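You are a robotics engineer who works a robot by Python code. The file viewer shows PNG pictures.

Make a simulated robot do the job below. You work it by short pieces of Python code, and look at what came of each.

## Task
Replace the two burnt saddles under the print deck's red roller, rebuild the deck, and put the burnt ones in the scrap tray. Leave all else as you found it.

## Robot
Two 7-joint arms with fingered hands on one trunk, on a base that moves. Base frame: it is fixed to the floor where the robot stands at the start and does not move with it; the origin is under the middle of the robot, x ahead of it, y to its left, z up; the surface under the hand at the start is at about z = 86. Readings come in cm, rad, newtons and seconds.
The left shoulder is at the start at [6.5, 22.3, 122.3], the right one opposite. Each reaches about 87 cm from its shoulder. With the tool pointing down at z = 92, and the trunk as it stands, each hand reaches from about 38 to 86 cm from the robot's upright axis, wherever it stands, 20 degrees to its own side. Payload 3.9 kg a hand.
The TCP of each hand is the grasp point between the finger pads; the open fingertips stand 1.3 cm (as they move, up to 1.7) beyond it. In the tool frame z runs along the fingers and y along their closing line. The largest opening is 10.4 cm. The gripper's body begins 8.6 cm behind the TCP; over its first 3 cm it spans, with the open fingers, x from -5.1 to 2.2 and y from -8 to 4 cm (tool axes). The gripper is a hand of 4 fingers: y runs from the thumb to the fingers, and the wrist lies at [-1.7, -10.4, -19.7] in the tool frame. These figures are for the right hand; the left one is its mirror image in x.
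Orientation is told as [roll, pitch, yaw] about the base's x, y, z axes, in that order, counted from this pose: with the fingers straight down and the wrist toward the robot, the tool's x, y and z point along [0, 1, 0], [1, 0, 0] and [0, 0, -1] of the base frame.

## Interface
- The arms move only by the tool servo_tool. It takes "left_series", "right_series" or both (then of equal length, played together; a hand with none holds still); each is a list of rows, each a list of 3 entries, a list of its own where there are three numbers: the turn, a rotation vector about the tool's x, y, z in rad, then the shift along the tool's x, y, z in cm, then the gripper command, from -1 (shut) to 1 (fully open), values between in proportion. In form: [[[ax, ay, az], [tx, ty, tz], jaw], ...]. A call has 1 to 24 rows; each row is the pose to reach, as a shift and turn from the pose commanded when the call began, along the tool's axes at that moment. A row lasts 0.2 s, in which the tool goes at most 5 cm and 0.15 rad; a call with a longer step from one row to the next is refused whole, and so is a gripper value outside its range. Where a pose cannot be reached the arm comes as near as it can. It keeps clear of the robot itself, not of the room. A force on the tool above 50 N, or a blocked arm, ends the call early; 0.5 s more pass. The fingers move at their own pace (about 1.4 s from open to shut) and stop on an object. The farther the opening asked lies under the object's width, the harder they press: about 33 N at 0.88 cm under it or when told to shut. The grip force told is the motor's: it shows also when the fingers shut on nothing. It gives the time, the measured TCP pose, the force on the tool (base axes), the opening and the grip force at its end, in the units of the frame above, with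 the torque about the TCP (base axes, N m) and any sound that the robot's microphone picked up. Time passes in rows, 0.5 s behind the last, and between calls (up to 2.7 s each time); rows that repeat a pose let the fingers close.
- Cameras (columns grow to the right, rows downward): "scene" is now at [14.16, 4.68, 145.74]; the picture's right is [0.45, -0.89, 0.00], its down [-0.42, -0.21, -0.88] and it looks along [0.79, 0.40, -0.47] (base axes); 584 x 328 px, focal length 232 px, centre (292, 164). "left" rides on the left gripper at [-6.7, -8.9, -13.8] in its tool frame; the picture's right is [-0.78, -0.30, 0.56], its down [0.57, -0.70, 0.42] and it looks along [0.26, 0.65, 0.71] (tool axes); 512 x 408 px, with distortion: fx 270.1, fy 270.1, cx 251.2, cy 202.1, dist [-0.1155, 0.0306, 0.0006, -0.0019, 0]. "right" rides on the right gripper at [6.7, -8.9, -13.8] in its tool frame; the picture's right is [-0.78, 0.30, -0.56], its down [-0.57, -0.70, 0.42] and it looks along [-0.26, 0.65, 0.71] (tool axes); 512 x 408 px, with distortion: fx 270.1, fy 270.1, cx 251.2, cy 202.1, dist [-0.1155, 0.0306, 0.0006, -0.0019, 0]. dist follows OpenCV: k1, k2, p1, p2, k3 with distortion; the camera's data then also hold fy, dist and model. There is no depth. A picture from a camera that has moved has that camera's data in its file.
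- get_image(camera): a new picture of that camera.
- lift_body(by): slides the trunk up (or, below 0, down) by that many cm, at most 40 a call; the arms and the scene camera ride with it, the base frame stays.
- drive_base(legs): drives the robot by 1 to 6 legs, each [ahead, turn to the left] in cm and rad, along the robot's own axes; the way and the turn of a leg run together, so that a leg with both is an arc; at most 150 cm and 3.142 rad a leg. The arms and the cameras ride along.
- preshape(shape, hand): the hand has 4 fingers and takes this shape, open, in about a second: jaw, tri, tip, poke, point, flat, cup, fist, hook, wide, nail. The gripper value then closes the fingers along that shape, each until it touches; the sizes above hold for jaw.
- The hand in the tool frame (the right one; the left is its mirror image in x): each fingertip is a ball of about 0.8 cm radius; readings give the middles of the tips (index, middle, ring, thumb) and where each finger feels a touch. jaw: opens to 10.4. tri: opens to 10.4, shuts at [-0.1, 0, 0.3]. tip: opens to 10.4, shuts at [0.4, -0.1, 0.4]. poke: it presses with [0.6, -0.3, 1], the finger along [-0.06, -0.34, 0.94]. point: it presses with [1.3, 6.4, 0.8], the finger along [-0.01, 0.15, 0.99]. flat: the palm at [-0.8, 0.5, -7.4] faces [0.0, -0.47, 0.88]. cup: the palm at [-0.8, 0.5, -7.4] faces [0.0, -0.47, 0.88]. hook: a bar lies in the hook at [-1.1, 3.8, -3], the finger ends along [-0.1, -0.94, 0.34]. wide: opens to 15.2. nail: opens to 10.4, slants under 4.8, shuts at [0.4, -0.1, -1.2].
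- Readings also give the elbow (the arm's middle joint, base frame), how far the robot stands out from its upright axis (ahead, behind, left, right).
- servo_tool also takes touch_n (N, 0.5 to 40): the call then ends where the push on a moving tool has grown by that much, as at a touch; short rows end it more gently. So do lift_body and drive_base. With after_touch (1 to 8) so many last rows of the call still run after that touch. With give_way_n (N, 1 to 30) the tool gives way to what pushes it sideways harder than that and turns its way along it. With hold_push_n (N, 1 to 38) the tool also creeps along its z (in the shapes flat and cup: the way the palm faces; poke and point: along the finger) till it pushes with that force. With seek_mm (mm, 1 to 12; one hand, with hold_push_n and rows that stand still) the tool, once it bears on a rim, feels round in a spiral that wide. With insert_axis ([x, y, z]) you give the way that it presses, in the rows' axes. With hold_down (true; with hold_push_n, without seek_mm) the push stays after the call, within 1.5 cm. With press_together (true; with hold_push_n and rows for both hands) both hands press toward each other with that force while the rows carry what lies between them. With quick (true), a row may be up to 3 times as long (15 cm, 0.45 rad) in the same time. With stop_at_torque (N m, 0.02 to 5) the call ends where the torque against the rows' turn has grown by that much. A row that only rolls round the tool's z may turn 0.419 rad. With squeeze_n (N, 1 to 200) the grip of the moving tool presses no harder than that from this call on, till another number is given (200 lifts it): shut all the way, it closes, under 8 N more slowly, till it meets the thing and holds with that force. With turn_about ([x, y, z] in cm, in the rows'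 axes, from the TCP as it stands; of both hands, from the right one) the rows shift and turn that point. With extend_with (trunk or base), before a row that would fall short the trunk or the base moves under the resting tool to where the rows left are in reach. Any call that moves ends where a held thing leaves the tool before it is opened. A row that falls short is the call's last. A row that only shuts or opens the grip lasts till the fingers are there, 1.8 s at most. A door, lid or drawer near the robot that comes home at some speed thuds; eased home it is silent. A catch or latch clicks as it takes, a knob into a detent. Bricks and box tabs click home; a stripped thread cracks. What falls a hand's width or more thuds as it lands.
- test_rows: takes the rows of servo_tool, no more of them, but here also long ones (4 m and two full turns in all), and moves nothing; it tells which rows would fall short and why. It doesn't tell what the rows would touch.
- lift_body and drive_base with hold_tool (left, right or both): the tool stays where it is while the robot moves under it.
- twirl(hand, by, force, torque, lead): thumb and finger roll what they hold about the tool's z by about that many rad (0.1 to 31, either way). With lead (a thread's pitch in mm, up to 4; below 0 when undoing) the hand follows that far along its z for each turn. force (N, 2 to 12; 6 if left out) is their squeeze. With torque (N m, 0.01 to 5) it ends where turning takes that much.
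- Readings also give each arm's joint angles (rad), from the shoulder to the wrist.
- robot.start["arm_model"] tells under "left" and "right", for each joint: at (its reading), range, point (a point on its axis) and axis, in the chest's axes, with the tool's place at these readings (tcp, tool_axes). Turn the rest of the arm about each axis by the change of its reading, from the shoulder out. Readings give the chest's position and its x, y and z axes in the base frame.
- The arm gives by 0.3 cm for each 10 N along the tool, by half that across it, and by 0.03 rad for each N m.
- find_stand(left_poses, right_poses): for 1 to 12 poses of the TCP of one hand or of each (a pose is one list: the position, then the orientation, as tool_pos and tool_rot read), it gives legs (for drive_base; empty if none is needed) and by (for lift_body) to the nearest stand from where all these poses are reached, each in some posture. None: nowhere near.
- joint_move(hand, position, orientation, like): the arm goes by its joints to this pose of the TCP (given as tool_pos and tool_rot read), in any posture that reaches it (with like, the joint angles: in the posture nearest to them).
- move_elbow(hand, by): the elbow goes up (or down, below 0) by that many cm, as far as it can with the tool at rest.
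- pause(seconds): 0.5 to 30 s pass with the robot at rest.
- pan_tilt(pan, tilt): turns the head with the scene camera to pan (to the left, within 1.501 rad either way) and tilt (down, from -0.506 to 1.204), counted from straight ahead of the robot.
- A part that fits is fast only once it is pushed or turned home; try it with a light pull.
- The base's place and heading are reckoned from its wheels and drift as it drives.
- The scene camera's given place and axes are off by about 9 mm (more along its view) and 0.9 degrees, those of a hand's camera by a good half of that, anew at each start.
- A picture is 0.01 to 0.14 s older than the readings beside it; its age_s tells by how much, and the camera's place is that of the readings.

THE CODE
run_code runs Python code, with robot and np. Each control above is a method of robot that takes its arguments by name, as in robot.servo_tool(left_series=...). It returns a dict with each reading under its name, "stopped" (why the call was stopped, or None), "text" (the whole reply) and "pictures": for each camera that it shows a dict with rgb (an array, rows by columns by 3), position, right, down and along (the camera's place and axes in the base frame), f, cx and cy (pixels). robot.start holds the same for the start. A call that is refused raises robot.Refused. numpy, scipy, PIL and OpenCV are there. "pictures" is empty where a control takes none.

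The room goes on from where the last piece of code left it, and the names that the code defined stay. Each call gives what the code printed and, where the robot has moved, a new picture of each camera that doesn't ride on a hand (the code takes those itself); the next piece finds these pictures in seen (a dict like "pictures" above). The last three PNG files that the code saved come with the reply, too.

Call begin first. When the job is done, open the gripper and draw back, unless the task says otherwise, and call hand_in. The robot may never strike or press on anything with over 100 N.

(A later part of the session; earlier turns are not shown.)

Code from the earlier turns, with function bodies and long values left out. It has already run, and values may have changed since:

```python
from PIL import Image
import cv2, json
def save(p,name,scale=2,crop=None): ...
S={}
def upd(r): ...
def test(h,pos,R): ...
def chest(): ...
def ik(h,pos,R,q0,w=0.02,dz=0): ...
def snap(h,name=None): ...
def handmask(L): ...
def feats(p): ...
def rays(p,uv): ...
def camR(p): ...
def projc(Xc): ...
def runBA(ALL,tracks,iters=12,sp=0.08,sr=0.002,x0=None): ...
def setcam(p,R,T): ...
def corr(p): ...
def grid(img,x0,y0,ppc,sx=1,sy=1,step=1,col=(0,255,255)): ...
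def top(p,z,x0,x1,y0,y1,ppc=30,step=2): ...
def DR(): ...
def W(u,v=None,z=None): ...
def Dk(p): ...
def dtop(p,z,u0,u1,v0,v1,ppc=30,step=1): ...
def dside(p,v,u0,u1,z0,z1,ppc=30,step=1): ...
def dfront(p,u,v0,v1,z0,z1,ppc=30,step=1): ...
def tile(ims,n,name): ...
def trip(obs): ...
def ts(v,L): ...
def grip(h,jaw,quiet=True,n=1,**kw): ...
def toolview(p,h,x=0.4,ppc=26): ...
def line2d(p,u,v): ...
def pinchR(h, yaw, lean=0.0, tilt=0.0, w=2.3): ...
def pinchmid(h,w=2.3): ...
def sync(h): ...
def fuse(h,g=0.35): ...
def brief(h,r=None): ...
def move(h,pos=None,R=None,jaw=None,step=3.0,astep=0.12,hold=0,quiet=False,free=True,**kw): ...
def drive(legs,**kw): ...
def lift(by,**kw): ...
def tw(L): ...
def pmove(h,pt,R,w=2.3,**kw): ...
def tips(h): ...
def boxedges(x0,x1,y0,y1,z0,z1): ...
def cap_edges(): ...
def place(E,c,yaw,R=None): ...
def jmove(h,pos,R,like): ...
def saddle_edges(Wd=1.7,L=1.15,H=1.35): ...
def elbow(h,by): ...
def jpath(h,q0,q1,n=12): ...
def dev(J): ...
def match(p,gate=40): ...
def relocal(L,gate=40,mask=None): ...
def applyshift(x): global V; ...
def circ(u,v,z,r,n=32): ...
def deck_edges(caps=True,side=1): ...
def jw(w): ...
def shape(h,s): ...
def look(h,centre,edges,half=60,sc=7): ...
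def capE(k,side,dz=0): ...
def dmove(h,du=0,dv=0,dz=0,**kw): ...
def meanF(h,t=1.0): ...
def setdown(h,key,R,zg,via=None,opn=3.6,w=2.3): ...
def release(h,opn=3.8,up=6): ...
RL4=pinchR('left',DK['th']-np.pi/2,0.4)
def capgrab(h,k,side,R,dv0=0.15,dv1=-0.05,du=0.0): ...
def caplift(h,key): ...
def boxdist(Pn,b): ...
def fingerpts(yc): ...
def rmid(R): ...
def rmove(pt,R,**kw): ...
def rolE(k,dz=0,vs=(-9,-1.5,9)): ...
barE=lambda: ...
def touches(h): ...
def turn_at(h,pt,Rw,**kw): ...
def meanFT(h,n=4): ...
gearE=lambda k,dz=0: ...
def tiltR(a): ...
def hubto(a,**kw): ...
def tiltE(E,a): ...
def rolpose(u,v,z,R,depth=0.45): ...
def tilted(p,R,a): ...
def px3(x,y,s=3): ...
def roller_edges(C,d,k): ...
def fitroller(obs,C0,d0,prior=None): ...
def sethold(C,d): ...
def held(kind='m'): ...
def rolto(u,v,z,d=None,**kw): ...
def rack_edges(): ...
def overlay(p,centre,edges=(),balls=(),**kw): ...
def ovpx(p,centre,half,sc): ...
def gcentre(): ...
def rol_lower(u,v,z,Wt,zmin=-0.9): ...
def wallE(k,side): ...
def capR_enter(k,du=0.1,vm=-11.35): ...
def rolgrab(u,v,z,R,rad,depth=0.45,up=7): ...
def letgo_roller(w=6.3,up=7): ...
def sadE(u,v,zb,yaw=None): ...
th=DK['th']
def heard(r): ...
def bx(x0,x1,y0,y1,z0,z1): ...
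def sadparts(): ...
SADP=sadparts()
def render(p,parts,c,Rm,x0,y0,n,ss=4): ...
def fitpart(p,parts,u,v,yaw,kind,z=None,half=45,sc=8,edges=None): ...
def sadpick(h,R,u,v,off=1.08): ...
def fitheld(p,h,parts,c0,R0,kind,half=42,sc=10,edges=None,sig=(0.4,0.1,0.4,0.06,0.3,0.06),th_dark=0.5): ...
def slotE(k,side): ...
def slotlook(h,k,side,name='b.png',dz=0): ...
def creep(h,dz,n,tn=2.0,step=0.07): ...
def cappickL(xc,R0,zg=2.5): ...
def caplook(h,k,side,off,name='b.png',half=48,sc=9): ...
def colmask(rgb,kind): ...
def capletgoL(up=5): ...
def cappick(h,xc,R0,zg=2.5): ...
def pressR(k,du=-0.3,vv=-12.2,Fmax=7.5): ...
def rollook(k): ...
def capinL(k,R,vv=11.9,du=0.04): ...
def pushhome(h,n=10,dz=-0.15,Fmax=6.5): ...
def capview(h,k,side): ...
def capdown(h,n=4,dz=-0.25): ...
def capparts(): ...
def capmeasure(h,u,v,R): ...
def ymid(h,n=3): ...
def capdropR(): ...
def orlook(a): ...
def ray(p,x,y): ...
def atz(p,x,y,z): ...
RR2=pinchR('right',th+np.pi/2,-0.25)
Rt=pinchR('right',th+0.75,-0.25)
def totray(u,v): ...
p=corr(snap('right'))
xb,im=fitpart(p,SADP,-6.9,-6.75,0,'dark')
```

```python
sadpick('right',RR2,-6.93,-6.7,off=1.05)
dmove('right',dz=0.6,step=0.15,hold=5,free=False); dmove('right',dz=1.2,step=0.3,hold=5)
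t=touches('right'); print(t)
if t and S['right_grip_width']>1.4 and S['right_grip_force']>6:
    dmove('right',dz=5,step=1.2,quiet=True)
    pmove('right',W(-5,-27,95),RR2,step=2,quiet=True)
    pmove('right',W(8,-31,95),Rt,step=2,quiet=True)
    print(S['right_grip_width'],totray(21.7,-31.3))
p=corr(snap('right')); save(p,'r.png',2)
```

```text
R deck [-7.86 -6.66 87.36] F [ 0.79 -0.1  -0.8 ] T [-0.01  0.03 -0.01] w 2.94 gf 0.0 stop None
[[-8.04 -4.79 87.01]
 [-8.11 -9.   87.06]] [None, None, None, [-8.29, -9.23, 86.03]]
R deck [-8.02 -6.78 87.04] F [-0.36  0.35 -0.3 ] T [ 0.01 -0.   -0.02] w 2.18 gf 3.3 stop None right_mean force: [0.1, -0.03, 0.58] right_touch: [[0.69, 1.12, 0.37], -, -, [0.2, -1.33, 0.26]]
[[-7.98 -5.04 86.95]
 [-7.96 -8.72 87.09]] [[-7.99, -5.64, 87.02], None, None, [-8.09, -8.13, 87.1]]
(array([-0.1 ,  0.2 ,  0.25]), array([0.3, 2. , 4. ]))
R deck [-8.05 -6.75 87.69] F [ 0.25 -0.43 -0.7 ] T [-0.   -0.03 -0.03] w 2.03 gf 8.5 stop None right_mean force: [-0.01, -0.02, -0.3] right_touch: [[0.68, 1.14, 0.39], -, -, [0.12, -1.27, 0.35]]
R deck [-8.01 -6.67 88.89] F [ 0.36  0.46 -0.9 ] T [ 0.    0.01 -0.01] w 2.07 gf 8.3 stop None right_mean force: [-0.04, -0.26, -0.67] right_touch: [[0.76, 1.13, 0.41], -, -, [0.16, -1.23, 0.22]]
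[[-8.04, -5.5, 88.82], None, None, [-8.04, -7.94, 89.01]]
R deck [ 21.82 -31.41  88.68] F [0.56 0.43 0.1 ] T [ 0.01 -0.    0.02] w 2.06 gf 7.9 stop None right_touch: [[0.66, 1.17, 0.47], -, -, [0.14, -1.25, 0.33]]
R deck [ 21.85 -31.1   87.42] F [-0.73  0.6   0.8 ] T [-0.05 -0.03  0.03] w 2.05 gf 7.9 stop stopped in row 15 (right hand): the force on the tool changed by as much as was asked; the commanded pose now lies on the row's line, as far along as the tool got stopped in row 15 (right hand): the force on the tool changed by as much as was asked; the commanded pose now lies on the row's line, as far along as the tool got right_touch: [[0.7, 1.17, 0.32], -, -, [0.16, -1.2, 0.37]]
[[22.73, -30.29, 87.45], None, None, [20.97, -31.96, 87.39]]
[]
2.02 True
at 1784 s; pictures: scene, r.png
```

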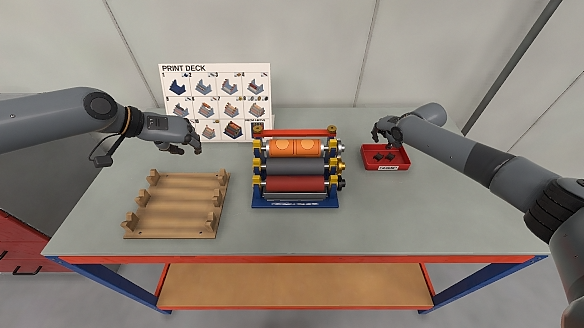

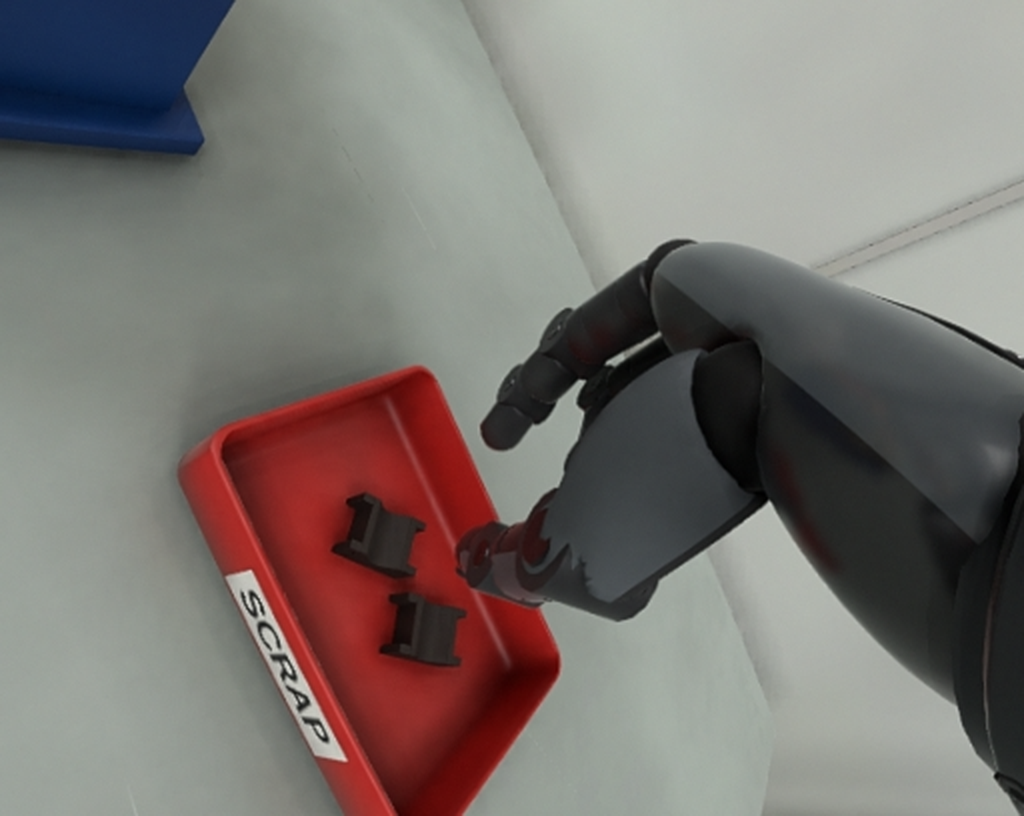

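```python
pmove('right',W(8,-36,104),Rt,step=3,quiet=True)
pmove('right',W(-4,-38,108),Rt,step=3,quiet=True)
pmove('left',W(15,28,100),RL4,step=2.5,touch_n=4,quiet=True)
p=corr(snap('left'))
E=[]
for k in range(3): E+=capE(k,1)
Image.fromarray(np.clip(overlay(p,W(9.7,12,96.5),[],half=100,sc=5)*1.25,0,255).astype(np.uint8)).save('a.png')
st=robot.start['pictures']['scene']
sc_=robot.get_image(camera='scene')['pictures']['scene']
tile([cv2.resize(st['rgb'],None,fx=2,fy=2,interpolation=cv2.INTER_CUBIC),cv2.resize(sc_['rgb'],None,fx=2,fy=2,interpolation=cv2.INTER_CUBIC)],1,'s.png')
```

```text
at 1794 s; pictures: scene, a.png, s.png
```

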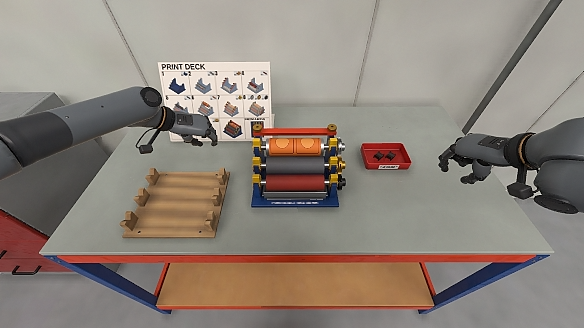

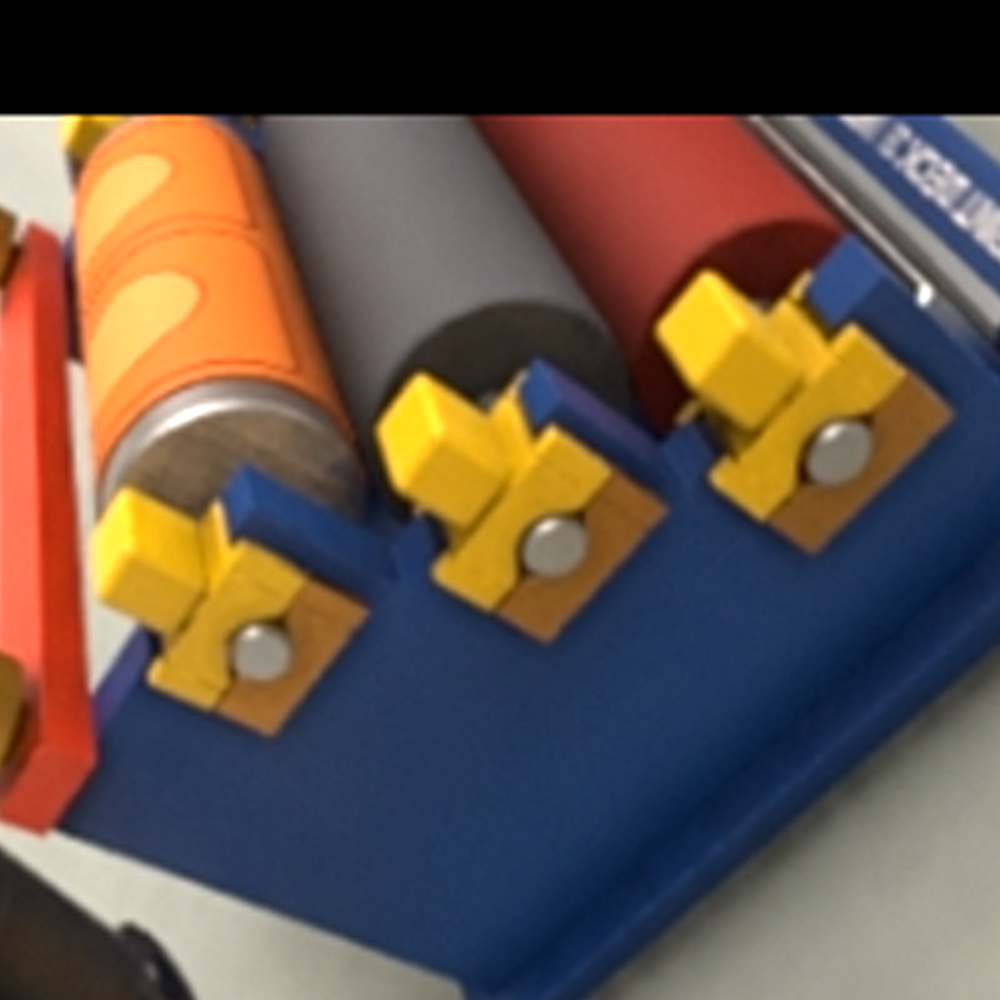

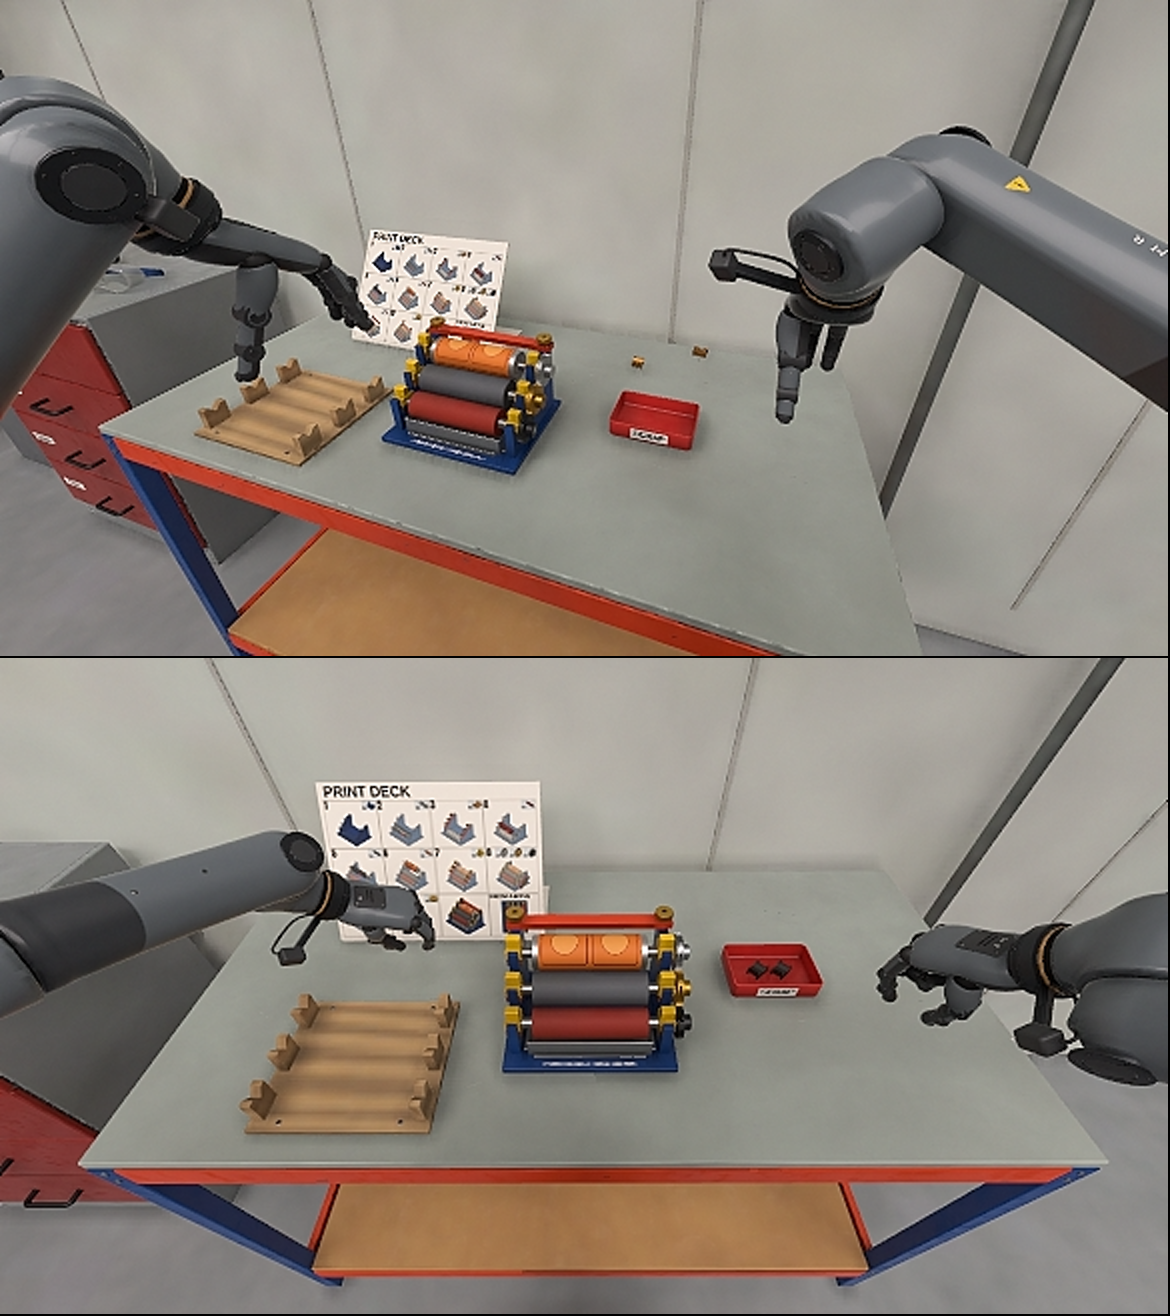

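```python
pmove('left',W(6,34,108),RL4,step=2.5,quiet=True)
pmove('left',W(-4,38,110),RL4,step=2.5,quiet=True)
grip('left',1,n=6,squeeze_n=200); grip('right',1,n=6,squeeze_n=200)
r=upd(robot.pause(seconds=3)); print(heard(r)); brief('left'); brief('right')
sc_=robot.get_image(camera='scene')['pictures']['scene']; save(sc_,'s.png',6,crop=(235,110,425,220))
```

```text
[]
L deck [ -4.09  37.66 110.13] F [-0.01 -0.91  0.1 ] T [-0.02  0.    0.02] w 9.68 gf 0.1 stop None left_mean force: [-0.02, 0.12, -0.1]
R deck [ -4.07 -37.87 107.99] F [ 0.33 -0.55 -0.9 ] T [0.   0.   0.04] w 9.44 gf 0.0 stop None right_mean force: [0.07, -0.02, 0.01]
at 1814 s; pictures: scene, s.png
```

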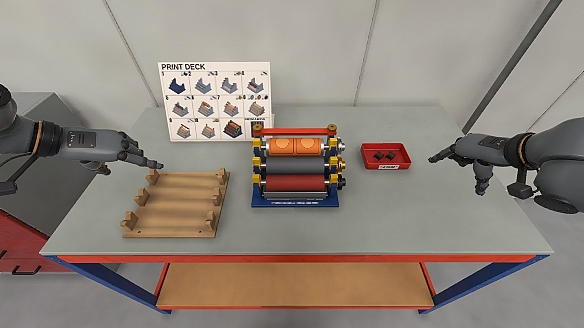

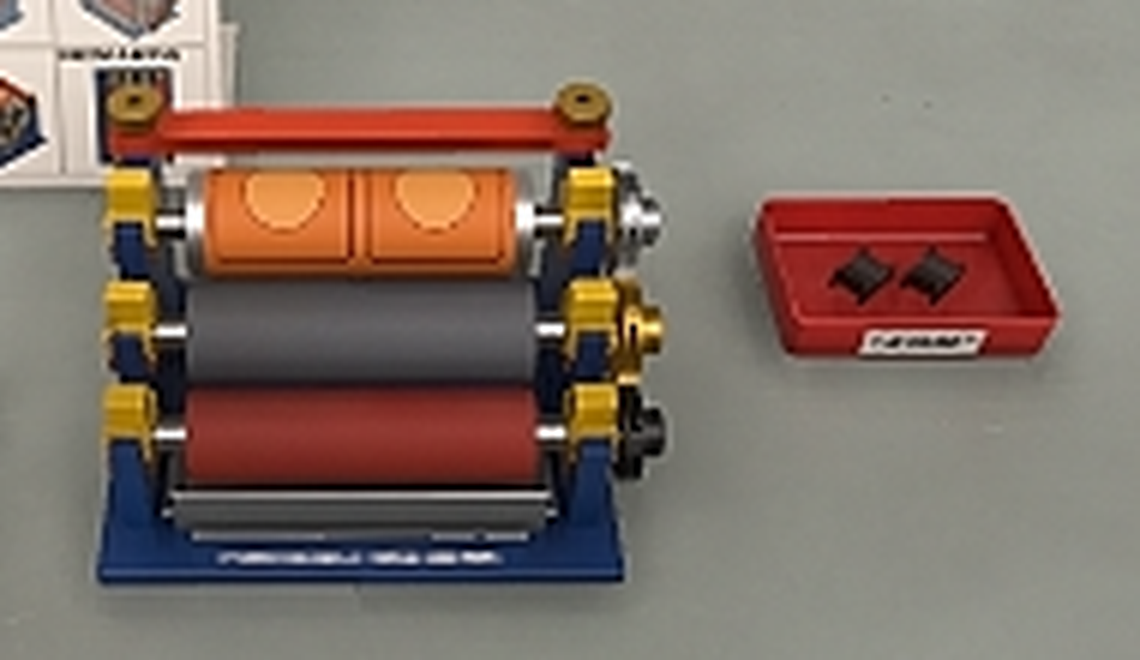

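Request:
hand_in()

```text
Handed in.
```

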